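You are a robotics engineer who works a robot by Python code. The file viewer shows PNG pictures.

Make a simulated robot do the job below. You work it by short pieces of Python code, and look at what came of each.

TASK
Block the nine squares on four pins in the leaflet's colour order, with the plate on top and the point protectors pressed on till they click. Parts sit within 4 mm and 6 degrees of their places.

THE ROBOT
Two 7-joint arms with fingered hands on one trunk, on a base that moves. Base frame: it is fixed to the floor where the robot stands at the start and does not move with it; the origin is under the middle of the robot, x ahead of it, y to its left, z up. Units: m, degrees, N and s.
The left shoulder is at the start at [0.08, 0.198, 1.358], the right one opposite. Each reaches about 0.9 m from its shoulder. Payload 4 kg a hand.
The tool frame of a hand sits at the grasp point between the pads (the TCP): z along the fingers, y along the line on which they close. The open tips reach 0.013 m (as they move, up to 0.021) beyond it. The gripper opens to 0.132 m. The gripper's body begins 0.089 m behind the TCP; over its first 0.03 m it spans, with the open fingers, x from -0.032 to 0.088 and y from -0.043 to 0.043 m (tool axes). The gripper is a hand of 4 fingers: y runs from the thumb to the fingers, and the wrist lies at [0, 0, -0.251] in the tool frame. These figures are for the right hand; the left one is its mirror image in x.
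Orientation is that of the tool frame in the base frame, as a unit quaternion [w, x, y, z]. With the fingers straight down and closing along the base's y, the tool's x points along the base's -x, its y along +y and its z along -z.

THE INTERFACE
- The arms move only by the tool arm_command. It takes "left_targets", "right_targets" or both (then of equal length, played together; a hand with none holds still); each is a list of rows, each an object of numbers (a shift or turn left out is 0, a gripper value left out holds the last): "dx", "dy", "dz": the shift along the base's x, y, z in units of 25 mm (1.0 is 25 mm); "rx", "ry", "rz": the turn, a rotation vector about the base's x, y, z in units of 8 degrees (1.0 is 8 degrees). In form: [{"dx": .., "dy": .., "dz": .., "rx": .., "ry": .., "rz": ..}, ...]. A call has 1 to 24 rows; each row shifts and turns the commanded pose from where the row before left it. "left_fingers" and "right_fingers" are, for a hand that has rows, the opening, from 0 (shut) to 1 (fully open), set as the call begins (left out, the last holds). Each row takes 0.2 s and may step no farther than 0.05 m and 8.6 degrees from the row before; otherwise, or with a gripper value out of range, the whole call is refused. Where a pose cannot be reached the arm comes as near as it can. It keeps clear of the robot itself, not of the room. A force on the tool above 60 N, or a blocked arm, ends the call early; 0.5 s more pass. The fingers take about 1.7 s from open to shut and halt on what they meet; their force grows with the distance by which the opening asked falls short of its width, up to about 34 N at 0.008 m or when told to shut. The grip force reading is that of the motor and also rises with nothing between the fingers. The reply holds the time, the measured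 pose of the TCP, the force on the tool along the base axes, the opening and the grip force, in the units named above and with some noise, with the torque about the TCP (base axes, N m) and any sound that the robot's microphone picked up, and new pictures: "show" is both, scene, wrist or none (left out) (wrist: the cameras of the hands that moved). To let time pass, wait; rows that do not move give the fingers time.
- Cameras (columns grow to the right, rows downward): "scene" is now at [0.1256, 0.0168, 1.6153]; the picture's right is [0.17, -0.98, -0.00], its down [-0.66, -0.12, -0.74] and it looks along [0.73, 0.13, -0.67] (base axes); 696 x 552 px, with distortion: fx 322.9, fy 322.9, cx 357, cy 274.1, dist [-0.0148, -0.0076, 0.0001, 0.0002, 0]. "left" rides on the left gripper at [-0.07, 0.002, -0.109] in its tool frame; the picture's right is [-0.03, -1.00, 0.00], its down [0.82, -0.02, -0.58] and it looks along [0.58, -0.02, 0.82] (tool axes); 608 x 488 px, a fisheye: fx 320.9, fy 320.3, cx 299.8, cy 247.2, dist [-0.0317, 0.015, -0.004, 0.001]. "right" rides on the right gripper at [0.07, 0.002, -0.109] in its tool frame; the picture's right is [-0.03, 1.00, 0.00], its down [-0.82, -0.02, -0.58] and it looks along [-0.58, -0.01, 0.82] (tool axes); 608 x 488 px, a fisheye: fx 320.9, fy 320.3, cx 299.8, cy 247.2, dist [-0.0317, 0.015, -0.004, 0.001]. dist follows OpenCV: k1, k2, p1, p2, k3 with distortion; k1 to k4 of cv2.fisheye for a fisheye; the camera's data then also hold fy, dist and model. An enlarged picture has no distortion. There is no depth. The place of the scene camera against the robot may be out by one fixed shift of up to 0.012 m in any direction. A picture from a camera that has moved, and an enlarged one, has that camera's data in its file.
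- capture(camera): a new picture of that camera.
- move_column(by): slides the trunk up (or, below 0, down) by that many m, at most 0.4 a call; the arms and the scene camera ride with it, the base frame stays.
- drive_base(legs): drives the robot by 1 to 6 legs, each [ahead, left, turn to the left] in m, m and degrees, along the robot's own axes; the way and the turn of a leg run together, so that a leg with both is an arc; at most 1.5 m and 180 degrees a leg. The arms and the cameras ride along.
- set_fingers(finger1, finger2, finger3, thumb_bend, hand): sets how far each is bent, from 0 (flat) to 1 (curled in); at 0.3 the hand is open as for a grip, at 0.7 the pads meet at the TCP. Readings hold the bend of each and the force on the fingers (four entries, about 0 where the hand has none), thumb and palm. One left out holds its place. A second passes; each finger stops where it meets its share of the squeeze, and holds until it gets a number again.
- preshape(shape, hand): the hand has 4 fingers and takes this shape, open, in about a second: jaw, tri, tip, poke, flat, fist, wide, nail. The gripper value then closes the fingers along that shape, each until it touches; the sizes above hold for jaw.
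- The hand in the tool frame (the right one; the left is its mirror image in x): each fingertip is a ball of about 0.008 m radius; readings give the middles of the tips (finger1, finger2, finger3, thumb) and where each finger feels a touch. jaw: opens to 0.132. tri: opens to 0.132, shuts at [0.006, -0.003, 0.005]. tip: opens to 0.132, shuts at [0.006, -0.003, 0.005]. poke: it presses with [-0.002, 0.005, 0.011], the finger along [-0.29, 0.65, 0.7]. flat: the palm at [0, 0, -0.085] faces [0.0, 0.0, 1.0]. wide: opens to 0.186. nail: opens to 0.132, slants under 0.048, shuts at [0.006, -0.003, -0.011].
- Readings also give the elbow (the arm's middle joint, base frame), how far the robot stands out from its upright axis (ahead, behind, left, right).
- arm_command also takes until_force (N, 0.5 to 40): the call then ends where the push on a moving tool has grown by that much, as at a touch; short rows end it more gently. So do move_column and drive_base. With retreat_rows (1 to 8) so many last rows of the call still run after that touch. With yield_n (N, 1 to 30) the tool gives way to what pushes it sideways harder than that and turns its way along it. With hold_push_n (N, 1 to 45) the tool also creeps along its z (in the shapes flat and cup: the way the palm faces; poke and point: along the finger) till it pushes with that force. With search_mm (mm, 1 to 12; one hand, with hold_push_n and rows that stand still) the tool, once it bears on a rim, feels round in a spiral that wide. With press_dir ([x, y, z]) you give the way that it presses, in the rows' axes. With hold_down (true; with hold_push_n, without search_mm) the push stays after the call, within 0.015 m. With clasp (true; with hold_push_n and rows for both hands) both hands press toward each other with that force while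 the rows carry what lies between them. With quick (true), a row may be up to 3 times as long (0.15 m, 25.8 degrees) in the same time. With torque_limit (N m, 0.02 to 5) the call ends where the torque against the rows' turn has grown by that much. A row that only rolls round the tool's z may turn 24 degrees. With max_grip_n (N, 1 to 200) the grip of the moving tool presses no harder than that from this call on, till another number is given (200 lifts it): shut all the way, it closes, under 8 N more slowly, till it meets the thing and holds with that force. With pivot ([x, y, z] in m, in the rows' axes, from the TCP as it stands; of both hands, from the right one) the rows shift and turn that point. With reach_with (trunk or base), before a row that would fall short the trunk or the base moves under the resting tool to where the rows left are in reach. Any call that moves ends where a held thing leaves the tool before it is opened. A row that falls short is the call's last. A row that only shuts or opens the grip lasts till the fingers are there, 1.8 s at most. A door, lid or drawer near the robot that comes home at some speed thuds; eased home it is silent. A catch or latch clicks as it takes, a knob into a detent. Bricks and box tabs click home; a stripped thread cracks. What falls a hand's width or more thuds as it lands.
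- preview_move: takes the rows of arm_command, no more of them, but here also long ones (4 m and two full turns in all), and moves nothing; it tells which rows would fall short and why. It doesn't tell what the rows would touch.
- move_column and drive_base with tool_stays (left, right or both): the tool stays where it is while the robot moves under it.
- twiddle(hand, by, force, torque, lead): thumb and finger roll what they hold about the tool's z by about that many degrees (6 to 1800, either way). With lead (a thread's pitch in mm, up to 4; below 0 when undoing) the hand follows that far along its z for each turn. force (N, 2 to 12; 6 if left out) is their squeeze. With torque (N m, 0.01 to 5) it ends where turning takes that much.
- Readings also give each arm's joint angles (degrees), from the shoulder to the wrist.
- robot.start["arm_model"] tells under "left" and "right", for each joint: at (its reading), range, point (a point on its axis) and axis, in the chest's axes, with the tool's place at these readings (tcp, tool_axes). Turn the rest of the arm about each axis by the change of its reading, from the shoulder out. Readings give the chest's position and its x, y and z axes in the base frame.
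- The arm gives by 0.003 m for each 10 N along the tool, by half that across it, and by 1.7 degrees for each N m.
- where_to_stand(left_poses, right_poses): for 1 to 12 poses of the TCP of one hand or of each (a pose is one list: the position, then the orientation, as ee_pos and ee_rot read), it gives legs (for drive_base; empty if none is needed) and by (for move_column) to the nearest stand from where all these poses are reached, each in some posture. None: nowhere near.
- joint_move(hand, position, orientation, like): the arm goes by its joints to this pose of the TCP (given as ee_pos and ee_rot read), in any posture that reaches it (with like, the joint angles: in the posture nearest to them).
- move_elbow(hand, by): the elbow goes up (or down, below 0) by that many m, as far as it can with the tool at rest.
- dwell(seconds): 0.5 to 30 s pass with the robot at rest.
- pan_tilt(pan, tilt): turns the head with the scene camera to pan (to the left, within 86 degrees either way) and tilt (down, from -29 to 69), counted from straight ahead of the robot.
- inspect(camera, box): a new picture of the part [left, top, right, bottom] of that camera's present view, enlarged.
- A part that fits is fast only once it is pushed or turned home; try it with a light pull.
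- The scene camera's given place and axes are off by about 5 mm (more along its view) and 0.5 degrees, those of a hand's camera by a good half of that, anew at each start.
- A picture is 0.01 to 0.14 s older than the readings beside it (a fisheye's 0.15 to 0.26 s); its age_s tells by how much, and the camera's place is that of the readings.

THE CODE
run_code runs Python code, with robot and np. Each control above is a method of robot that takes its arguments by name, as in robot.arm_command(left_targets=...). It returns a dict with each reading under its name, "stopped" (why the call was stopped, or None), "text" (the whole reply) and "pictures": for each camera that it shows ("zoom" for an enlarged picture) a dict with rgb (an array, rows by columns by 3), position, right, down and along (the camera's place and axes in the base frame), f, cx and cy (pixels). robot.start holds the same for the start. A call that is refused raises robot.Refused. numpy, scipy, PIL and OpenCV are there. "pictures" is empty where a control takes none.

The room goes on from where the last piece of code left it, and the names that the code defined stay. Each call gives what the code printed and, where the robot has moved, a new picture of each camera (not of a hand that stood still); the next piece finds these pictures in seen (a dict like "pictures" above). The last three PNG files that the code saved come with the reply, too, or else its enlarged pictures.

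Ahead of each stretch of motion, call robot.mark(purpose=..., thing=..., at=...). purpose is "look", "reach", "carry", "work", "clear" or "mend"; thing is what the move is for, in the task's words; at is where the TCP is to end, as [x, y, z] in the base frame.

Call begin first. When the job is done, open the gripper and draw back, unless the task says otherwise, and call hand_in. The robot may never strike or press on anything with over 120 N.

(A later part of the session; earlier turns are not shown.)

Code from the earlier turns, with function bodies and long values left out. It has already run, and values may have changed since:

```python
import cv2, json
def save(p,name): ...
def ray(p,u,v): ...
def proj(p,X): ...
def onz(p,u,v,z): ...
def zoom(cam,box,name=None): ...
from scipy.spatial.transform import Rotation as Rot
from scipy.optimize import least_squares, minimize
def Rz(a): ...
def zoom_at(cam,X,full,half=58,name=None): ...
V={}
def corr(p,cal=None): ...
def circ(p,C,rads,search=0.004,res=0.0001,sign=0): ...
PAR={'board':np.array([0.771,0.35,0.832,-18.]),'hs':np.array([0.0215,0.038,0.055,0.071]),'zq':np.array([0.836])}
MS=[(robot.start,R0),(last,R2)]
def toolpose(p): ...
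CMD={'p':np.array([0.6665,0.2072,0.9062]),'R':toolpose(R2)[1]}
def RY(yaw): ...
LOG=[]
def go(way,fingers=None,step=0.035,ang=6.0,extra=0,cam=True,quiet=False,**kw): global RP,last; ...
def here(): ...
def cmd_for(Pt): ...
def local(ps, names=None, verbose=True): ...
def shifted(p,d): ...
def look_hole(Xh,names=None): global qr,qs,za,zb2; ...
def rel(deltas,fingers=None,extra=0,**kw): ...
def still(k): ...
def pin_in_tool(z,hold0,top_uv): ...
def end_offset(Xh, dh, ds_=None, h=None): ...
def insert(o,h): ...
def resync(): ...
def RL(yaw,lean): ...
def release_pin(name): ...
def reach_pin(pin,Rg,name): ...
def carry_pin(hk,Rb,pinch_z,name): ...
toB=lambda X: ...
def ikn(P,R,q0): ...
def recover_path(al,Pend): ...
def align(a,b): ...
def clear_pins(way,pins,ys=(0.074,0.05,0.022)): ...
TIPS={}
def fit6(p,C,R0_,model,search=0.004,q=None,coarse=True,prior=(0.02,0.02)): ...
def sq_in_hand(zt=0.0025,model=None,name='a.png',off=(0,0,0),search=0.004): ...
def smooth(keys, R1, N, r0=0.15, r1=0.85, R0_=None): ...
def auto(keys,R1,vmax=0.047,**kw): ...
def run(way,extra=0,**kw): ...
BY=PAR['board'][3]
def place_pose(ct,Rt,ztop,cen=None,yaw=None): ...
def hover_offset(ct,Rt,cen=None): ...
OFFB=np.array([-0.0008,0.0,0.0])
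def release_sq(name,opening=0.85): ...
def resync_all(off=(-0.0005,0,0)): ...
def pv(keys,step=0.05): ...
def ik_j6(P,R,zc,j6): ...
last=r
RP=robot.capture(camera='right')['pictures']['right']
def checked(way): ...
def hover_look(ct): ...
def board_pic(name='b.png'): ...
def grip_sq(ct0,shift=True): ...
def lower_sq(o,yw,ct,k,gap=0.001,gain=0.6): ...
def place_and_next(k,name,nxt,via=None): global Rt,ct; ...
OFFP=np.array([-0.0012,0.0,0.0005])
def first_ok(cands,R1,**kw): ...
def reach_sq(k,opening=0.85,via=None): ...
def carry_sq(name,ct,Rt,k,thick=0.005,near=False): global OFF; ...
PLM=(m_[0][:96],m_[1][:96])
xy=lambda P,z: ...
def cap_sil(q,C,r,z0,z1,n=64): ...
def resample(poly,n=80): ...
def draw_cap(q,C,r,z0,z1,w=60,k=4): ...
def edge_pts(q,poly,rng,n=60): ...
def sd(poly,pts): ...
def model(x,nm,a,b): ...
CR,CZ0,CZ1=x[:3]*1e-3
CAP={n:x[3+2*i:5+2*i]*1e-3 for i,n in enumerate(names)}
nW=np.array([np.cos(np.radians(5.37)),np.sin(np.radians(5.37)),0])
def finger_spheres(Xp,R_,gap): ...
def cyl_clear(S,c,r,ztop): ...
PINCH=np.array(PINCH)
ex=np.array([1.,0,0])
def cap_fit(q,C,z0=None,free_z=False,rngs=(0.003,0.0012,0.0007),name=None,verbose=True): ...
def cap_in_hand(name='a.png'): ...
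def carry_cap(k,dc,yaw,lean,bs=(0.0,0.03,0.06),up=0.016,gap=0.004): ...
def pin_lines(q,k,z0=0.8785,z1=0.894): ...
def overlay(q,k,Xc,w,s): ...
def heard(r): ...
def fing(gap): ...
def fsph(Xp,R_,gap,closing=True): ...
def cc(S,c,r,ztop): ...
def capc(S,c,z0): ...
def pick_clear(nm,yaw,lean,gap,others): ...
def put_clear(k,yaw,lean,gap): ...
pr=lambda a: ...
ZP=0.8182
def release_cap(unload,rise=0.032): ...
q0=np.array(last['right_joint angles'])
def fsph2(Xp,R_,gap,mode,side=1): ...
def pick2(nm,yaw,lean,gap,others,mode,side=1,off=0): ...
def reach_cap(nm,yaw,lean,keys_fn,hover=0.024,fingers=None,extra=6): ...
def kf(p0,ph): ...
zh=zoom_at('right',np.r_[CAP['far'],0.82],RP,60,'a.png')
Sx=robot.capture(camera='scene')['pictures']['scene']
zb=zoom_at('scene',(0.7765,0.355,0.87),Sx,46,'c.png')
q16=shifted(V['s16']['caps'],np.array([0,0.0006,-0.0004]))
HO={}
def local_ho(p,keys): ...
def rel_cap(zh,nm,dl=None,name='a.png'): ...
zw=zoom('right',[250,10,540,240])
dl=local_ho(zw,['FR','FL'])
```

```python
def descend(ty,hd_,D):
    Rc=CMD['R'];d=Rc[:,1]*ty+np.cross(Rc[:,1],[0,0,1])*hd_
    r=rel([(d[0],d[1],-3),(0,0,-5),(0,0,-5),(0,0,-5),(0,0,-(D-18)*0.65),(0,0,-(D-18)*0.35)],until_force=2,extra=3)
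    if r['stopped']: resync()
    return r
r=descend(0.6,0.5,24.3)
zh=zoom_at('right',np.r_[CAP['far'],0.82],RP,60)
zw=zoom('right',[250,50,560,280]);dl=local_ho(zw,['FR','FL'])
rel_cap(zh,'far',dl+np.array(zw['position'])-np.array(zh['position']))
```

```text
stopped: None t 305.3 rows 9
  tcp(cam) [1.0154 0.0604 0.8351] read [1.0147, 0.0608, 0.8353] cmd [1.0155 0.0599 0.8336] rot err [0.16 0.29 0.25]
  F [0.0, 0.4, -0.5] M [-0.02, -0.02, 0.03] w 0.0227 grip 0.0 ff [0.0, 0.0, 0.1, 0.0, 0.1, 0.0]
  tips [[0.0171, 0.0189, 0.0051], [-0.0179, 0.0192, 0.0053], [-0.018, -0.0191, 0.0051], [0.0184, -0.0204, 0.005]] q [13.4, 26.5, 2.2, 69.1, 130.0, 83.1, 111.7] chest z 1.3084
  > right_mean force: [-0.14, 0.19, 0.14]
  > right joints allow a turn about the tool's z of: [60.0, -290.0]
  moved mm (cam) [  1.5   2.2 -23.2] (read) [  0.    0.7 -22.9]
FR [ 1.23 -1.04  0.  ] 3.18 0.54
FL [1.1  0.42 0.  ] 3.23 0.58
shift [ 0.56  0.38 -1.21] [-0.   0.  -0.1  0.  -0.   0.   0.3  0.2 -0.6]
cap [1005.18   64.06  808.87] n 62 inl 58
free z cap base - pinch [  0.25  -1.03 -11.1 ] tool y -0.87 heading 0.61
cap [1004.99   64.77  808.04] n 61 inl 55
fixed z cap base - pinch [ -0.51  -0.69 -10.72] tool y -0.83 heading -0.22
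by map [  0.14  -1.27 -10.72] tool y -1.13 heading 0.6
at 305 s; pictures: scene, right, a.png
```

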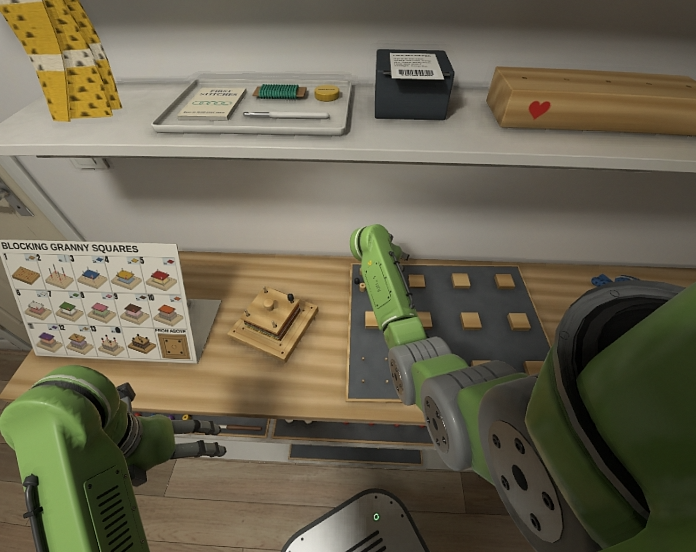

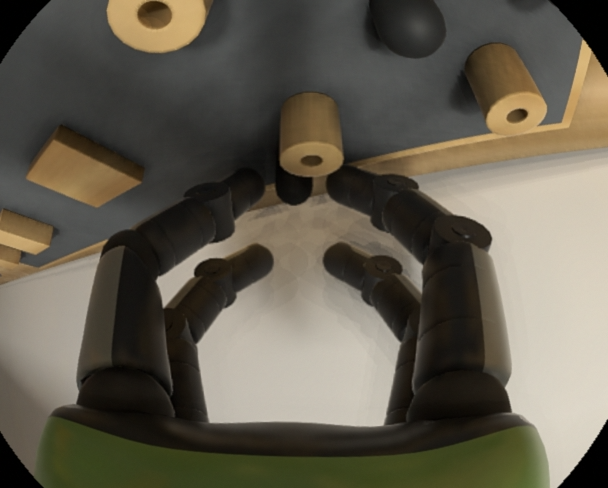

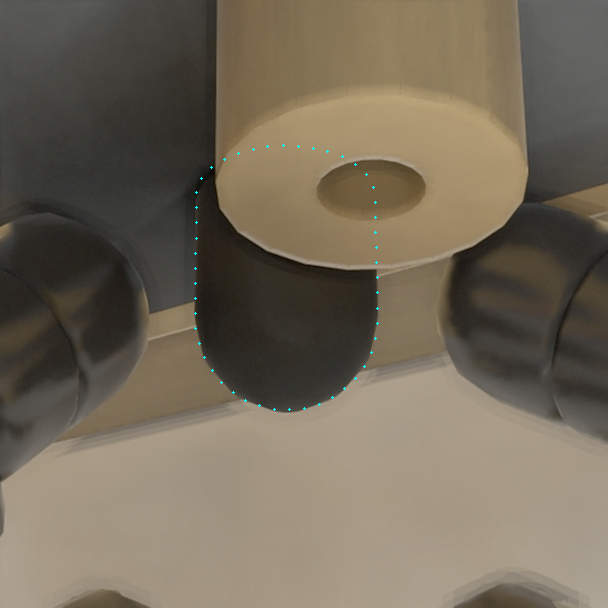

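```python
Rc=CMD['R'];d=Rc[:,1]*-0.0009;d[2]=-0.0007
r=go([(CMD['p']+d,Rc)],quiet=True);print(r['right_force'],r['right_finger forces'])
r=go([],fingers=0.0,extra=4,max_grip_n=14)
dc,zh=cap_in_hand()
```

```text
[-0.4, 0.7, -0.1] [0.0, 0.1, 0.0, 0.0, 0.0, 0.1]
stopped: None t 307.6 rows 4
  tcp(cam) [1.0159 0.0583 0.8331] read [1.0164, 0.0593, 0.8335] cmd [1.0151 0.059  0.8329] rot err [0.14 0.23 0.12]
  F [0.5, 0.3, 0.2] M [0.0, 0.05, 0.01] w 0.0085 grip 13.8 ff [11.9, 0.1, 0.0, 0.1, 11.9, 0.0]
  tips [[0.0175, 0.0139, 0.0036], [-0.0171, 0.0047, 0.0039], [-0.0184, -0.0045, 0.0043], [0.0175, -0.0121, 0.0041]] q [13.6, 26.5, 2.2, 69.1, 130.1, 82.8, 111.7] chest z 1.3084
  > right_mean force: [0.02, 0.01, -0.13]
  > right_touch: [[0.0167, 0.0082, 0.0034], -, -, [0.0185, -0.0069, 0.0039]]
  > right joints allow a turn about the tool's z of: [60.0, -290.0]
cap [1007.68   62.15  807.56] n 60 inl 50
cap base minus pinch, world mm [  2.18  -0.88 -10.42] along tool y -0.01 along heading 2.35
at 308 s; pictures: scene, right, a.png
```

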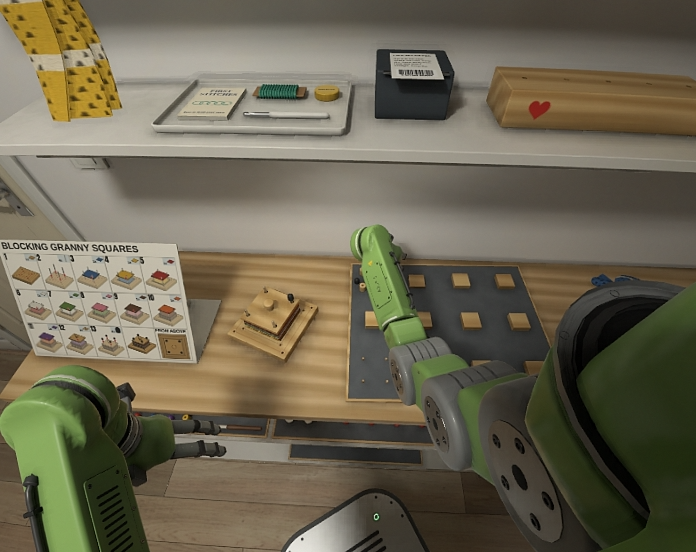

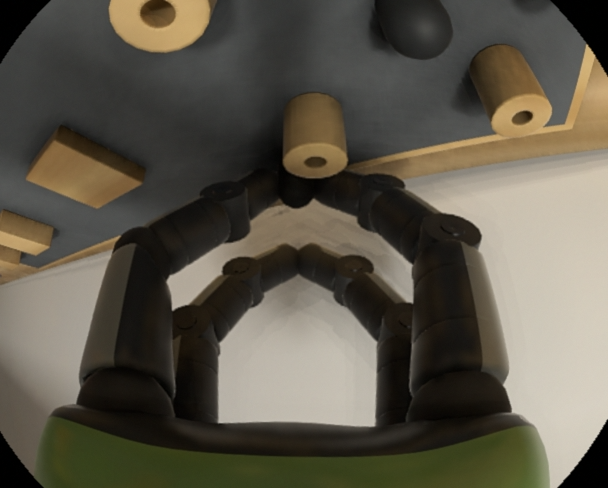

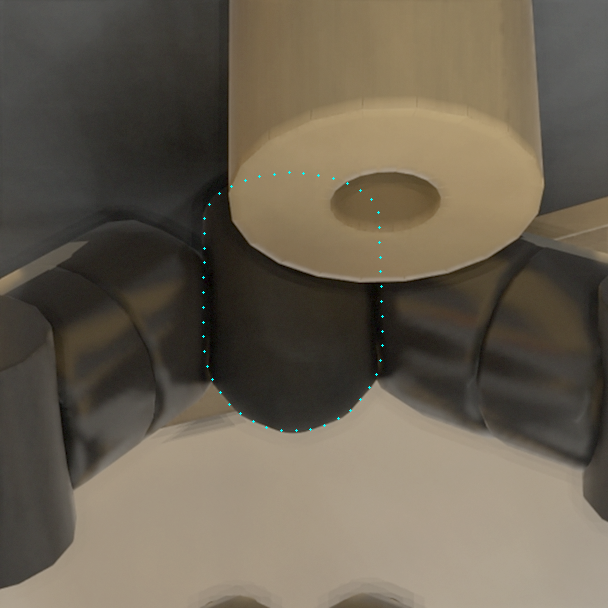

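```python
def carry_cap(k,dc,yaw,lean,bs=(0.0,),up=0.026,gap=0.004,clr=0.016):
    Rc=CMD['R'];Rb=RL(yaw,lean);cb=PINCH+Rc.T@dc
    pb=TIPS[k]+[0,0,gap]-Rb@cb+OFFB
    robot.mark(purpose='carry',thing='point protector',at=list(map(float,pb)))
    p0=CMD['p'].copy();u=(pb-p0)*[1,1,0];L=np.linalg.norm(u);u/=L;zc=pb[2]+clr
    c=[[p0+[0,0,up],xy(p0+u*0.025+ex*b_*0.3,p0[2]+up+0.028),xy(p0+u*L*0.42+ex*b_,zc-0.006),xy(pb-u*L*0.3+ex*b_,zc),xy(pb-u*0.018+ex*b_*0.25,zc-0.002),pb] for b_ in bs]
    return run(first_ok(c,Rb,vmax=0.04,r0=0.2),extra=6)
# plate holes and free pin tips from the still scene picture
qb=shifted(zb,local([zb]))
m_=(PLM[0],PLM[1]);c_,Rp,sc,vis=fit6(zb,np.array([0.7765,0.3553,0.8783]),Rz(BY),m_,q=qb,search=0.002);print('plate',c_,np.degrees(Rot.from_matrix(Rp).as_rotvec()).round(2),sc)
r=carry_cap('N',np.array([0,0,-0.0095]),0,38,bs=(-0.03,-0.015,0))
dc,zh=cap_in_hand()
Sx=robot.capture(camera='scene')['pictures']['scene'];zs_=zoom_at('scene',TIPS['N'],Sx,40,'b.png')
```

```text
local ['R2', 'R3', 'L2', 'L3'] [-0.34  0.45  0.06] rms 0.016 r 3.01
plate [0.7758 0.3539 0.8773] [  0.1    0.1  -17.43] 0.6114623077887537
rows 16 ik worst 0.0
stopped: None t 312.7 rows 22
  tcp(cam) [0.7394 0.3293 0.9275] read [0.738, 0.3298, 0.9268] cmd [0.7378 0.3295 0.9262] rot err [0.02 0.06 0.16]
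  F [-0.1, 0.1, -0.4] M [0.01, -0.02, 0.0] w 0.0084 grip 14.0 ff [12.2, 0.0, 0.0, 0.1, 12.1, 0.0]
  tips [[0.0175, 0.0139, 0.0036], [-0.0171, 0.0047, 0.0039], [-0.0184, -0.0045, 0.0043], [0.0175, -0.0121, 0.0041]] q [-31.4, 10.2, 17.9, 90.5, 103.2, 122.4, 101.9] chest z 1.3092
  > right_mean force: [0.22, 0.24, 0.18]
  > right_touch: [[0.0179, 0.0075, 0.0037], -, -, [0.0175, -0.0077, 0.0043]]
  > right joints allow a turn about the tool's z of: [70.0, -290.0]
cap [728.82 329.75 902.73] n 88 inl 70
cap base minus pinch, world mm [ 0.8   0.03 -9.56] along tool y 0.02 along heading 0.8
at 313 s; pictures: scene, right, a.png, b.png
```

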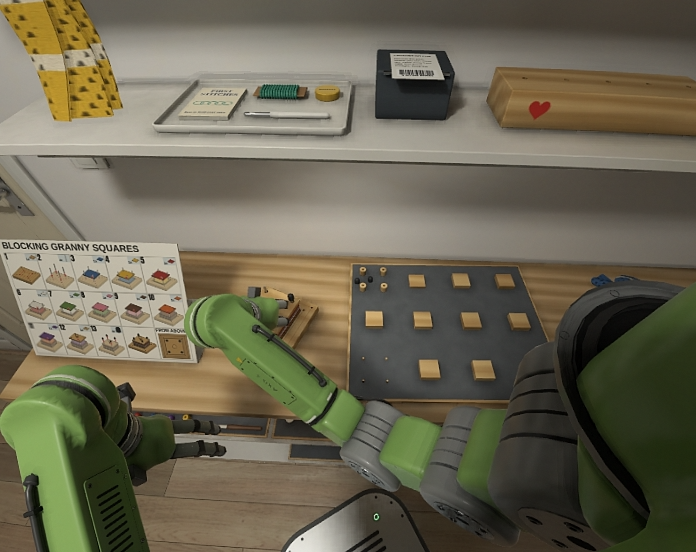

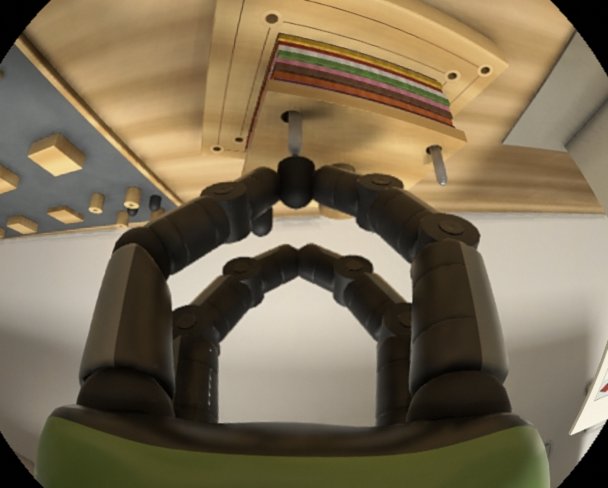

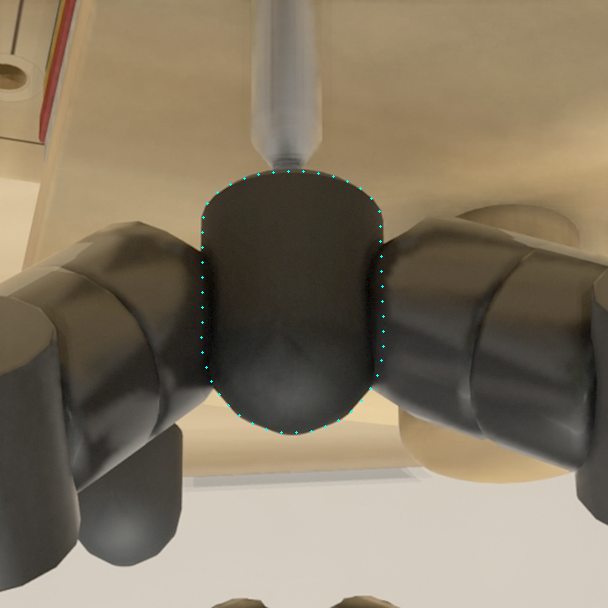

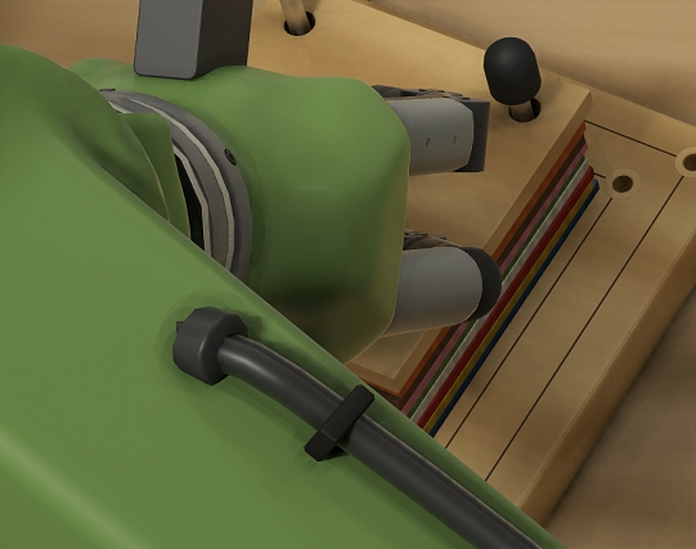

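```python
def tip_scene(q,k):
    # centre of the small flat top: brightest crescent lies just below it
    u_,v_=proj(q,TIPS[k])[0];a,b=int(u_)-8,int(v_)-8;w=q['rgb'][b:b+17,a:a+17].astype(float).min(2);w=np.maximum(w-170,0)
    cy,cx=(w*np.mgrid[:17,:17]).sum((1,2))/w.sum();return a+cx,b+cy
for k in 'FLN':
    u_,v_=tip_scene(qb,k);print(k,u_,v_,((onz(qb,u_-0.1,v_-2.6,0.8977)-TIPS[k])*1e3).round(2))
zw=zoom('right',[190,0,500,245]);dl=local([zw],['N2','L2','L3','R2','R3'])+np.array(zw['position'])-np.array(zh['position']);P_,R_=toolpose(zh)
Xc=P_+R_@PINCH+dc+dl;print('cap - tip',((Xc-TIPS['N'])*1e3).round(2))
qh=shifted(zh,dl);im=overlay(qh,'N',Xc,200,2)
u_,v_=proj(qh,TIPS['N'])[0];print(u_,v_);cv2.drawMarker(im,(300,300),(0,255,0),cv2.MARKER_CROSS,12,1)
save(im,'a.png');save(zw,'b.png')
```

```text
F 304.1647940074906 110.89513108614233 [0.67 0.27 0.21]
L 163.75544794188863 286.40677966101697 [0.43 0.68 0.21]
N 369.1598440545809 373.2456140350877 [ 0.04 -0.05  0.21]
local ['R2', 'R3', 'N2', 'L2', 'L3'] [-1.15  0.57  0.25] rms 0.044 r 2.86
cap - tip [0.39 0.29 5.49]
287.10157942131366 160.71715909366804
at 313 s; pictures: a.png, b.png
```

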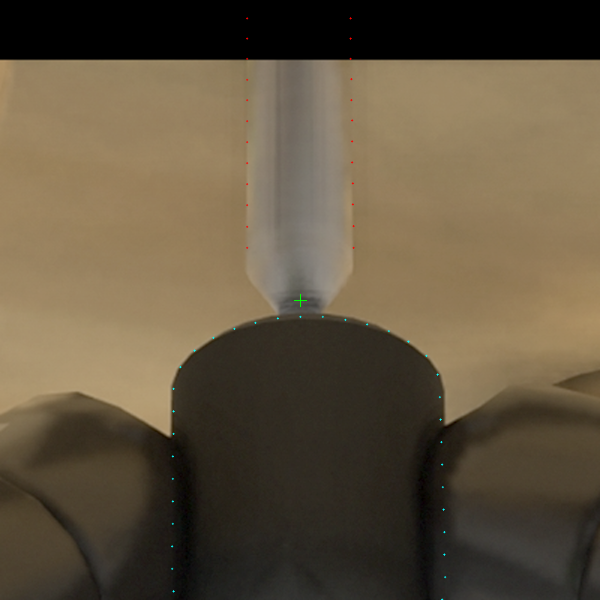

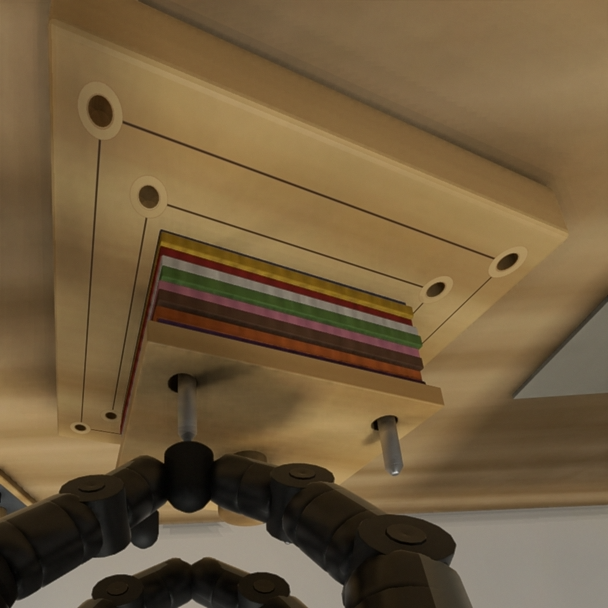

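```python
def press_cap(k,dx,dy,gap):
    robot.mark(purpose='work',thing='point protector',at=[float(CMD['p'][0]),float(CMD['p'][1]),float(CMD['p'][2]-(gap+10)*1e-3)])
    D=gap+10+3.5;n=7
    r=rel([(dx,dy,-D/n)]+[(0,0,-D/n)]*(n-1),until_force=5)
    if r['stopped']: resync()
    dc,zh=cap_in_hand();P_,R_=toolpose(zh);print('cap base - tip mm',((P_+R_@PINCH+dc-TIPS[k])*1e3).round(2),heard(r))
    return r
r=press_cap('N',-0.1,-0.5,5.5)
```

```text
stopped: stopped in row 7 (right hand): the force on the tool changed by as much as was asked; the commanded pose now lies on the row's line, as far along as the tool got t 314.9 rows 7
  tcp(cam) [0.7393 0.3294 0.9123] read [0.7372, 0.3304, 0.9135] cmd [0.7377 0.329  0.9072] rot err [0.08 0.14 0.13]
  F [-0.4, -0.3, 2.1] M [0.01, 0.06, 0.04] w 0.0085 grip 14.5 ff [12.3, 0.0, 0.0, 0.0, 12.3, 0.0]
  tips [[0.0175, 0.0139, 0.0036], [-0.0171, 0.0047, 0.0039], [-0.0184, -0.0045, 0.0043], [0.0175, -0.0121, 0.0041]] q [-31.5, 9.9, 16.4, 90.1, 105.0, 119.7, 104.8] chest z 1.3092
  > right_touch: [[0.0182, 0.0084, 0.0043], -, -, [0.0178, -0.007, 0.0038]]
  > right joints allow a turn about the tool's z of: [70.0, -290.0]
  > heard: snap
  > stopped in row 7 (right hand): the force on the tool changed by as much as was asked; the commanded pose now lies on the row's line, as far along as the tool got
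  moved mm (cam) [ -0.1   0.2 -15.2] (read) [ -0.8   0.6 -13.3]
resync: measured-cmd [0.5 0.9 5.7]
cap [728.77 330.04 888.11] n 88 inl 65
cap base minus pinch, world mm [ 0.82  0.11 -9.04] along tool y 0.1 along heading 0.82
cap base - tip mm [ 1.49  0.01 -9.38] ['heard: snap']
at 315 s; pictures: scene, right, a.png
```

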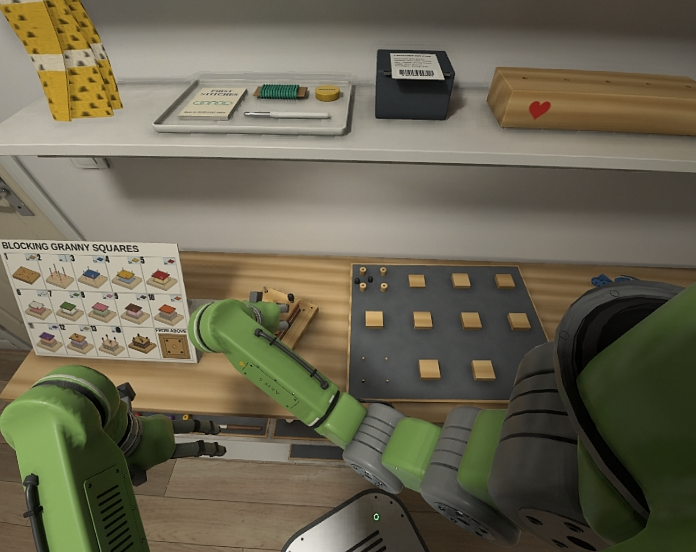

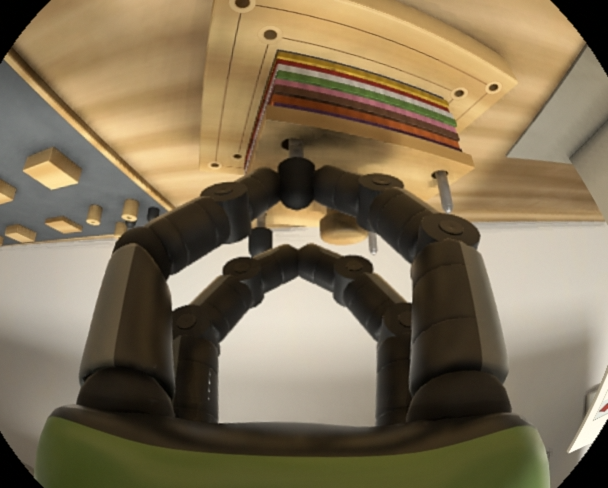

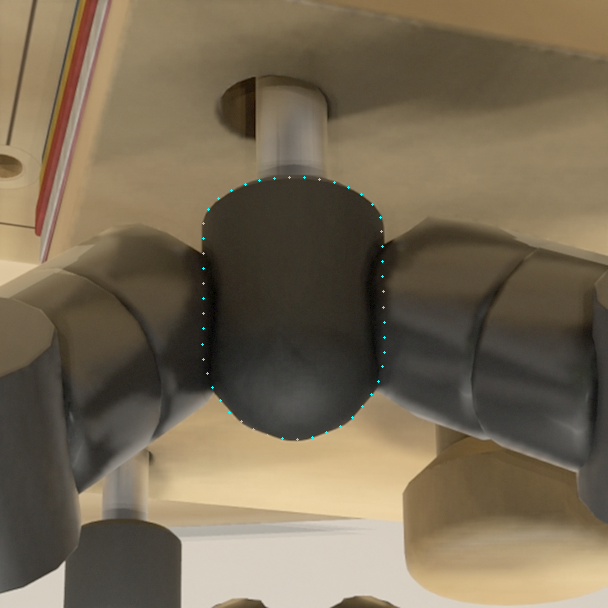

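```python
CMD['p'][2]-=0.0015
release_cap(0.0)
def kf(p0,ph):
    u=(ph-p0)*[1,1,0];L=np.linalg.norm(u);u/=L
    return [[xy(p0+u*L*0.35,0.94),xy(p0+u*L*0.7,0.912),xy(ph-u*0.02,ph[2]+0.016),ph]]
Rg=RL(95,15);ph=np.r_[CAP['mid'],ZP]-Rg@PINCH+OFFP+[0,0,0.027]
way,w=auto(kf(CMD['p'].copy(),ph)[0],Rg,r0=0.0,r1=1.0)
q_=np.array(last['right_joint angles'])
for P,R_ in way:
    q_,e_,pts=ikn(P,R_,q_);print(P.round(3),q_.round(0),round(e_,1),(P+R_@[0,0,-0.251]).round(3))
checked(way);print('ok')
```

```text
released None 0.0214 [0.7387, 0.3301, 0.9449] []
rows 24 ik worst 0.0
[0.739 0.328 0.943] [-31.  10.  20.  91. 101. 125.  99.] 0.0 [0.585 0.328 1.141]
[0.743 0.324 0.943] [-30.  10.  20.  91. 102. 125.  98.] 0.0 [0.589 0.323 1.141]
[0.75  0.317 0.943] [-29.   9.  20.  92. 103. 124.  97.] 0.0 [0.596 0.316 1.142]
[0.759 0.309 0.943] [-27.   8.  20.  93. 105. 123.  95.] 0.0 [0.606 0.304 1.142]
[0.77  0.299 0.943] [-24.   7.  20.  95. 109. 121.  91.] 0.0 [0.619 0.288 1.143]
[0.782 0.287 0.942] [-21.   6.  21.  97. 113. 119.  86.] 0.0 [0.635 0.269 1.145]
[0.794 0.275 0.941] [-17.   5.  21.  98. 119. 117.  78.] 0.0 [0.654 0.247 1.147]
[0.807 0.263 0.94 ] [-12.   4.  22.  99. 125. 116.  69.] 0.0 [0.675 0.224 1.15 ]
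[0.82  0.251 0.939] [ -8.   4.  22.  98. 131. 116.  59.] 0.0 [0.699 0.201 1.152]
[0.833 0.239 0.935] [ -3.   5.  23.  97. 137. 117.  48.] 0.0 [0.724 0.179 1.153]
[0.845 0.227 0.931] [  2.   6.  23.  94. 142. 118.  36.] 0.0 [0.752 0.159 1.153]
[0.858 0.215 0.925] [  6.   9.  23.  90. 145. 121.  24.] 0.0 [0.78  0.142 1.152]
[0.87  0.204 0.919] [  9.  12.  23.  85. 147. 123.  13.] 0.0 [0.809 0.127 1.15 ]
[0.882 0.192 0.912] [ 12.  15.  23.  80. 149. 125.   2.] 0.0 [0.837 0.115 1.147]
[0.893 0.181 0.905] [ 14.  19.  22.  74. 150. 127.  -8.] 0.0 [0.863 0.105 1.142]
[0.904 0.171 0.896] [ 16.  23.  20.  68. 150. 127. -16.] 0.0 [0.886 0.098 1.135]
[0.914 0.162 0.887] [ 17.  26.  19.  64. 151. 126. -22.] 0.0 [0.905 0.091 1.128]
[0.922 0.154 0.879] [ 19.  29.  17.  59. 152. 125. -26.] 0.0 [0.92  0.086 1.12 ]
[0.93  0.147 0.872] [ 19.  32.  15.  56. 152. 123. -28.] 0.0 [0.932 0.081 1.114]
[0.935 0.142 0.865] [ 20.  34.  14.  54. 153. 121. -29.] 0.0 [0.94  0.076 1.108]
[0.94  0.138 0.861] [ 21.  35.  12.  52. 154. 120. -30.] 0.0 [0.945 0.073 1.103]
[0.942 0.135 0.857] [ 21.  36.  12.  51. 155. 119. -30.] 0.0 [0.948 0.07  1.1  ]
[0.944 0.134 0.856] [ 21.  37.  11.  50. 155. 118. -30.] 0.0 [0.95  0.069 1.098]
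[0.944 0.133 0.855] [ 21.  37.  11.  50. 155. 118. -30.] 0.0 [0.95  0.069 1.098]
ok
at 317 s; pictures: scene, right
```

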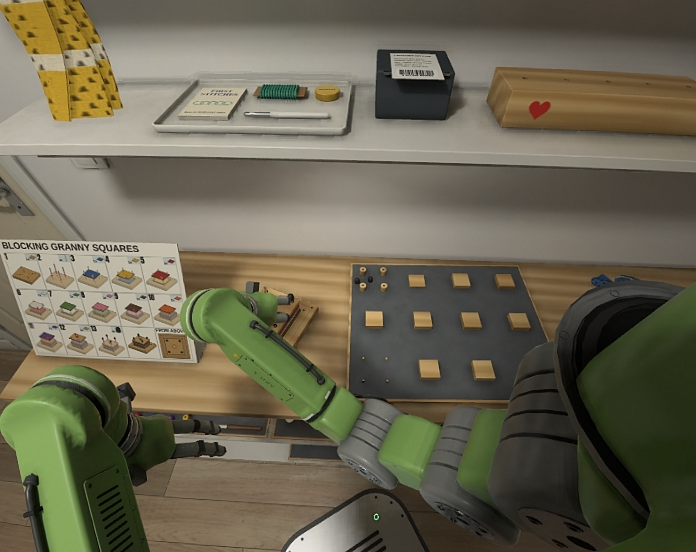

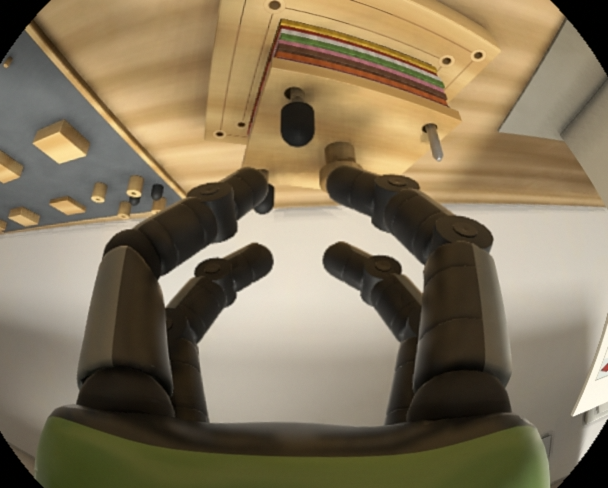

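```python
def auto_lin(keys,R1,vmax=0.045,r0=0.0,r1=1.0):
    for N in range(3,25):
        w0=smooth(keys,CMD['R'],N);Ps=np.array([CMD['p']]+[w_[0] for w_ in w0]);ds_=np.linalg.norm(np.diff(Ps,axis=0),axis=1);s=np.clip((np.cumsum(ds_)/ds_.sum()-r0)/(r1-r0),0,1)
        rv=Rot.from_matrix(R1@CMD['R'].T).as_rotvec()
        if ds_.max()<vmax and np.diff(np.r_[0,s]).max()*np.degrees(np.linalg.norm(rv))<8.3: break
    way=[(P,Rot.from_rotvec(rv*si).as_matrix()@CMD['R']) for P,si in zip(Ps[1:],s)];way[-1]=(way[-1][0],R1);print('rows',N);return way
robot.mark(purpose='reach',thing='point protector',at=list(map(float,ph-[0,0,0.027])))
way=checked(auto_lin(kf(CMD['p'].copy(),ph)[0],Rg))
r=run(way,extra=0)
def setf(**kw):
    global last,RP
    r=robot.set_fingers(hand='right',**kw);last=r;LOG.append(r['text']);RP=robot.capture(camera='right')['pictures']['right'];MS.append((r,RP))
    print('set',r['stopped'],r['right_bend'],r['right_finger forces'],r['right_fingertips'],r['right_force'],r.get('right_touch'),heard(r));return r
r=setf(finger2=0.3,finger3=0.3)
zh=zoom_at('right',np.r_[CAP['mid'],0.82],RP,60)
zw=zoom('right',[150,20,450,260],'c.png')
Sx=robot.capture(camera='scene')['pictures']['scene'];zs_=zoom_at('scene',(0.95,0.12,0.83),Sx,40,'b.png');zb=zoom_at('scene',(0.7765,0.355,0.87),Sx,46)
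rel_cap(zh,'mid')
```

```text
rows 17
stopped: None t 321.8 rows 17
  tcp(cam) [0.9454 0.1336 0.8551] read [0.9452, 0.1349, 0.8553] cmd [0.9443 0.1332 0.8553] rot err [ 0.07  0.16 -0.14]
  F [0.5, -0.5, -0.8] M [0.01, 0.0, -0.04] w 0.0214 grip 0.1 ff [0.0, 0.1, 0.1, 0.0, 0.1, 0.0]
  tips [[0.0177, 0.0197, 0.005], [-0.0181, 0.0188, 0.005], [-0.0174, -0.0192, 0.0051], [0.0174, -0.0192, 0.0063]] q [21.0, 36.1, 12.8, 49.8, 154.9, 118.8, -29.7] chest z 1.3085
  > right joints allow a turn about the tool's z of: [200.0, -140.0]
set None [0.63, 0.45, 0.45, 0.64] [0.0, 0.0, 0.0, 0.0, 0.0, 0.0] [[0.0177, 0.0197, 0.005], [-0.0181, 0.049, 0.0075], [-0.0177, -0.0492, 0.008], [0.0174, -0.0192, 0.0063]] [0.5, 0.3, -0.1] None []
cap [946.69 116.25 808.02] n 90 inl 83
free z cap base - pinch [ -0.58  -1.26 -38.16] tool y 0.54 heading -1.2
cap [946.69 116.24 808.04] n 90 inl 83
fixed z cap base - pinch [ -0.58  -1.27 -38.13] tool y 0.54 heading -1.21
at 323 s; pictures: scene, right, c.png, b.png, a.png
```

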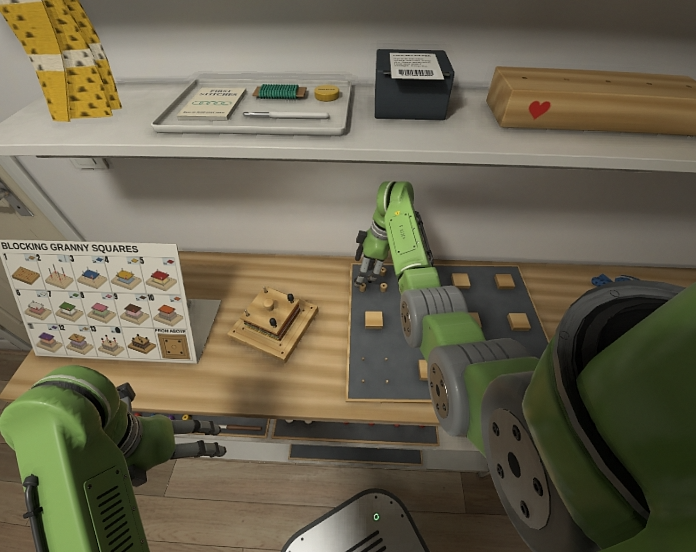

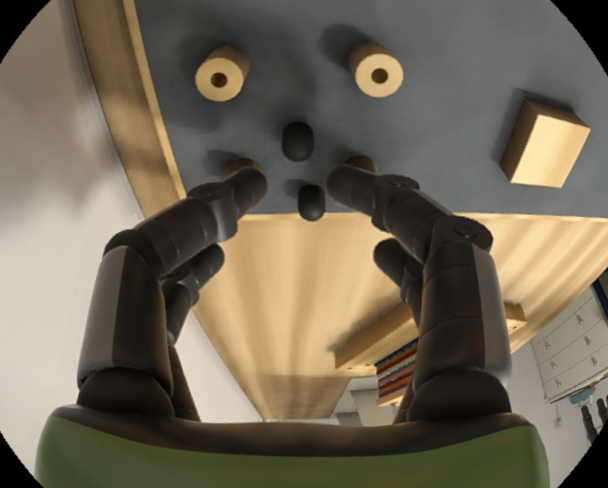

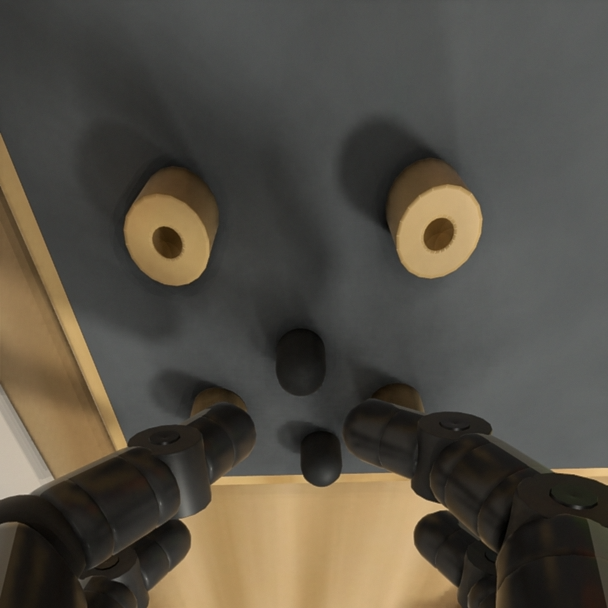

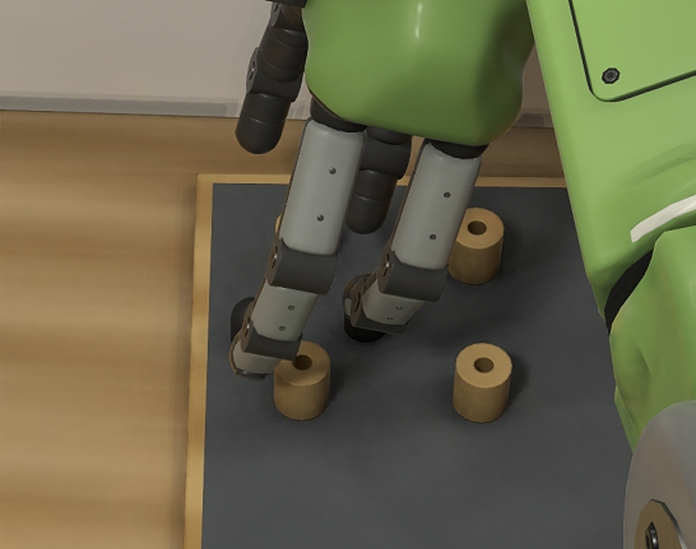

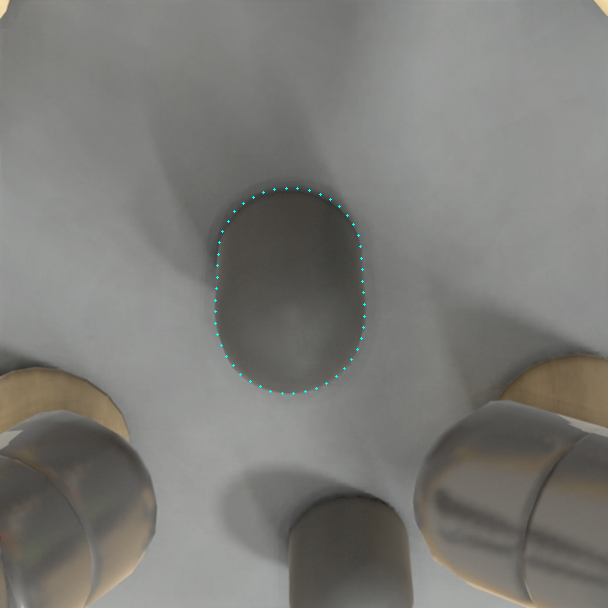

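```python
def descend(ty,hd_,D):
    Rc=CMD['R'];d=Rc[:,1]*ty+np.cross(Rc[:,1],[0,0,1])*hd_;m=(D-3-5)/3
    r=rel([(d[0],d[1],-3),(0,0,-m),(0,0,-m),(0,0,-m),(0,0,-3.3),(0,0,-1.7)],until_force=2,extra=3)
    if r['stopped']: resync()
    return r
r=descend(0.2,-1.5,28.0)
zh=zoom_at('right',np.r_[CAP['mid'],0.82],RP,60)
rel_cap(zh,'mid')
Sx=robot.capture(camera='scene')['pictures']['scene'];zs_=zoom_at('scene',(0.95,0.12,0.83),Sx,40,'b.png')
```

```text
stopped: None t 325.4 rows 9
  tcp(cam) [0.9451 0.1331 0.8275] read [0.9448, 0.1332, 0.8283] cmd [0.9443 0.1317 0.8273] rot err [0.06 0.24 0.36]
  F [-0.5, -0.6, 0.4] M [-0.01, -0.01, 0.01] w 0.0229 grip 0.1 ff [0.0, 0.1, 0.0, 0.0, 0.1, 0.0]
  tips [[0.0177, 0.0197, 0.005], [-0.0182, 0.0742, 0.0053], [-0.018, -0.0738, 0.0065], [0.0174, -0.0192, 0.0063]] q [21.1, 37.7, 9.3, 47.0, 158.3, 112.3, -28.1] chest z 1.3085
  > right_mean force: [0.3, 0.0, -0.17]
  > right joints allow a turn about the tool's z of: [200.0, -140.0]
  moved mm (cam) [ -1.2  -0.8 -28.2] (read) [ -0.6  -1.7 -26.9]
cap [945.77 116.38 807.83] n 89 inl 84
free z cap base - pinch [ -0.33  -0.37 -10.08] tool y 0.33 heading -0.34
cap [945.78 116.22 808.04] n 89 inl 84
fixed z cap base - pinch [-0.32 -0.54 -9.87] tool y 0.33 heading -0.51
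at 325 s; pictures: scene, right, a.png, b.png
```

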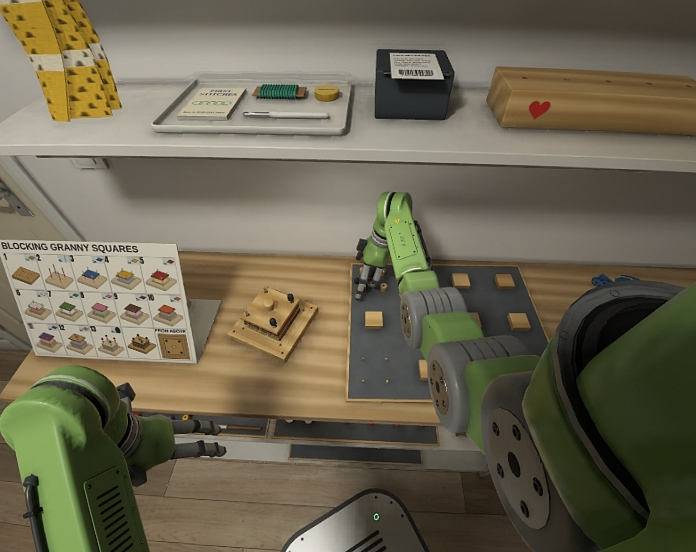

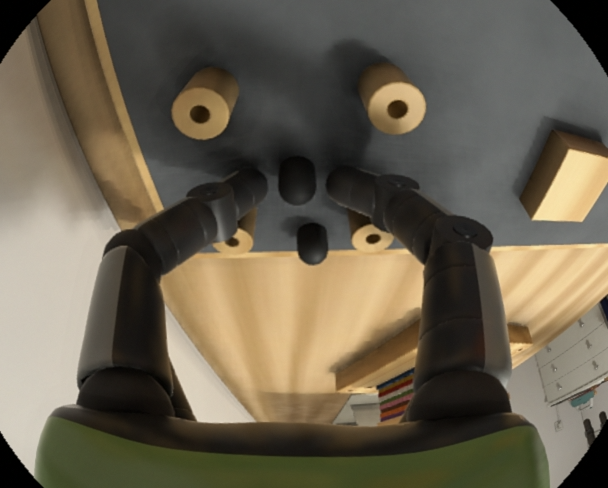

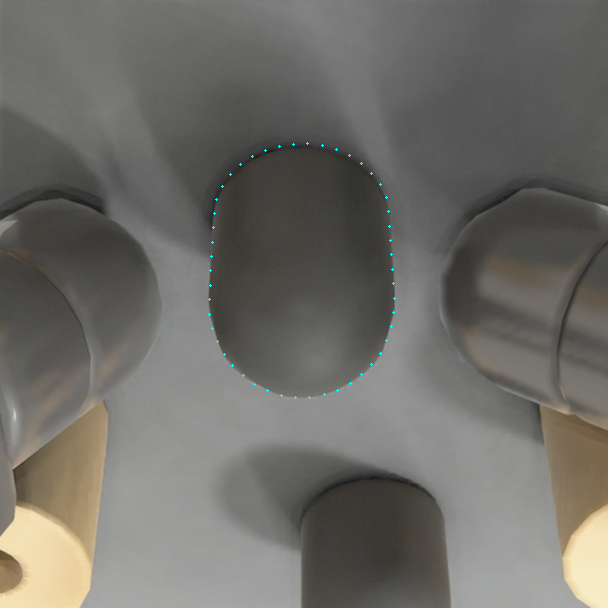

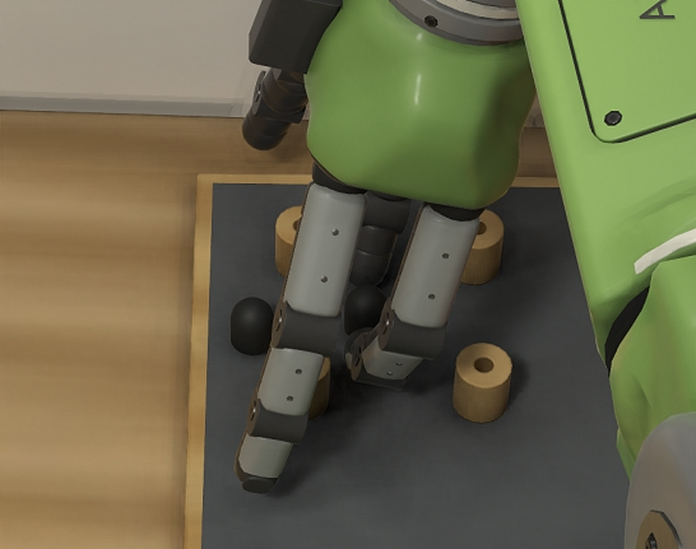

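```python
r=setf(finger1=0.70,thumb_bend=0.70);print(r['right_grip_force'],r['right_width'])
dc,zh=cap_in_hand()
```

```text
set None [0.62, 0.3, 0.3, 0.72] [11.6, 0.1, 0.0, 0.0, 7.0, 0.0] [[0.0177, 0.0197, 0.0095], [-0.0182, 0.0742, 0.0053], [-0.018, -0.0738, 0.0065], [0.0184, -0.0045, 0.0037]] [1.8, -0.7, 4.7] [[0.0204, 0.0161, 0.0124], None, None, [0.0186, -0.0004, 0.0044]] []
9.0 0.0103
cap [942.49 114.53 810.01] n 39 inl 21
cap base minus pinch, world mm [-4.43 -2.41 -9.74] along tool y 4.6 along heading -1.97
at 327 s; pictures: scene, right, a.png
```

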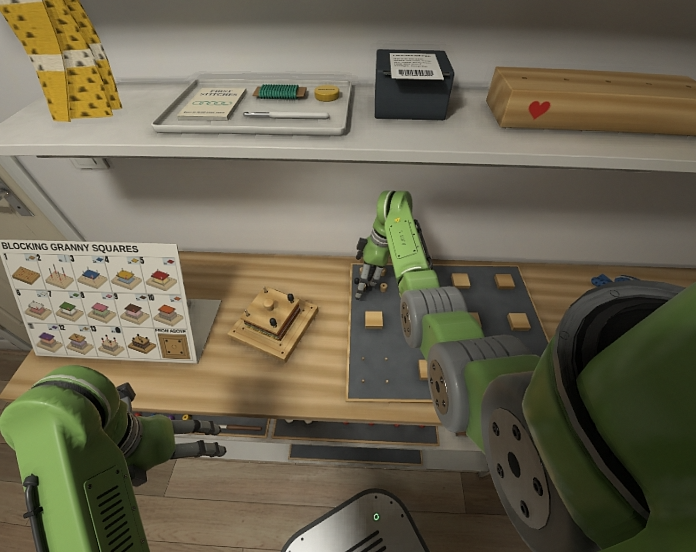

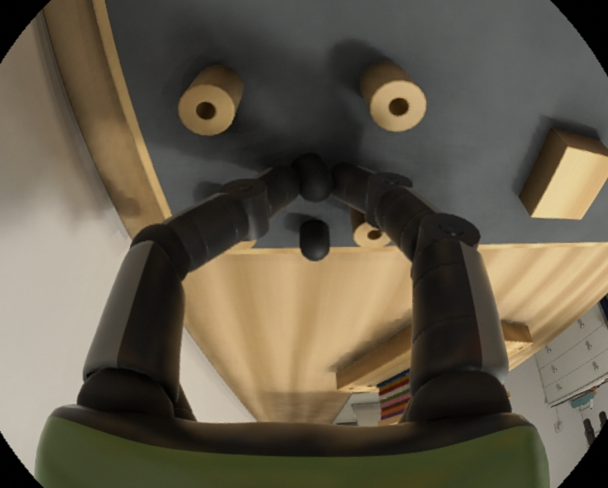

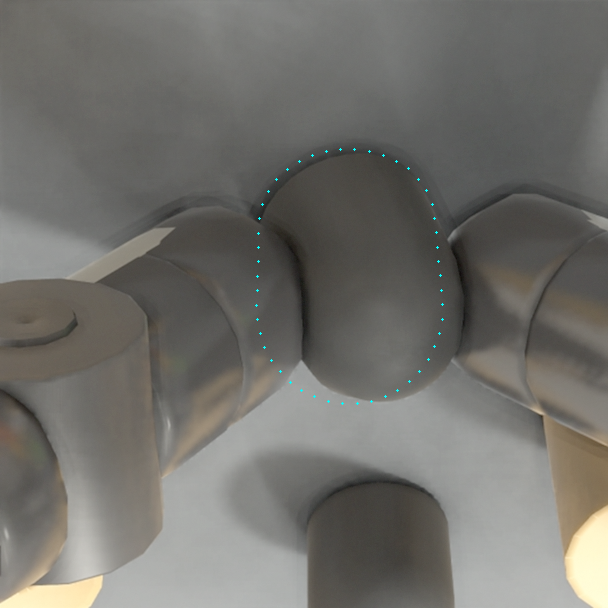

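```python
robot.mark(purpose='mend',thing='point protector',at=list(map(float,CMD['p'])))
r=setf(finger1=0.615,thumb_bend=0.635)
P_,R_=here();zh=zoom_at('right',P_+R_@PINCH,RP,60,'c.png')
Xc,im=cap_fit(corr(zh),np.r_[CAP['mid'],0]+R_[:,1]*0.004,free_z=True,name='a.png');P_,R_=toolpose(zh);dv=Xc-(P_+R_@PINCH)
print((dv*1e3).round(2),'tool y',dv@R_[:,1]*1e3,'heading',dv@np.cross(R_[:,1],[0,0,1])*1e3)
```

```text
set None [0.61, 0.3, 0.3, 0.63] [0.0, 0.1, 0.0, 0.1, 0.0, 0.2] [[0.018, 0.0253, 0.0052], [-0.0182, 0.0742, 0.0053], [-0.018, -0.0738, 0.0065], [0.0182, -0.0172, 0.0047]] [0.5, 0.3, -0.7] None []
cap [945.66 116.84 809.03] n 89 inl 82
[-0.05 -0.37 -9.54] tool y 0.025018028759122703 heading -0.35934815148967275
at 328 s; pictures: scene, right, c.png, a.png
```

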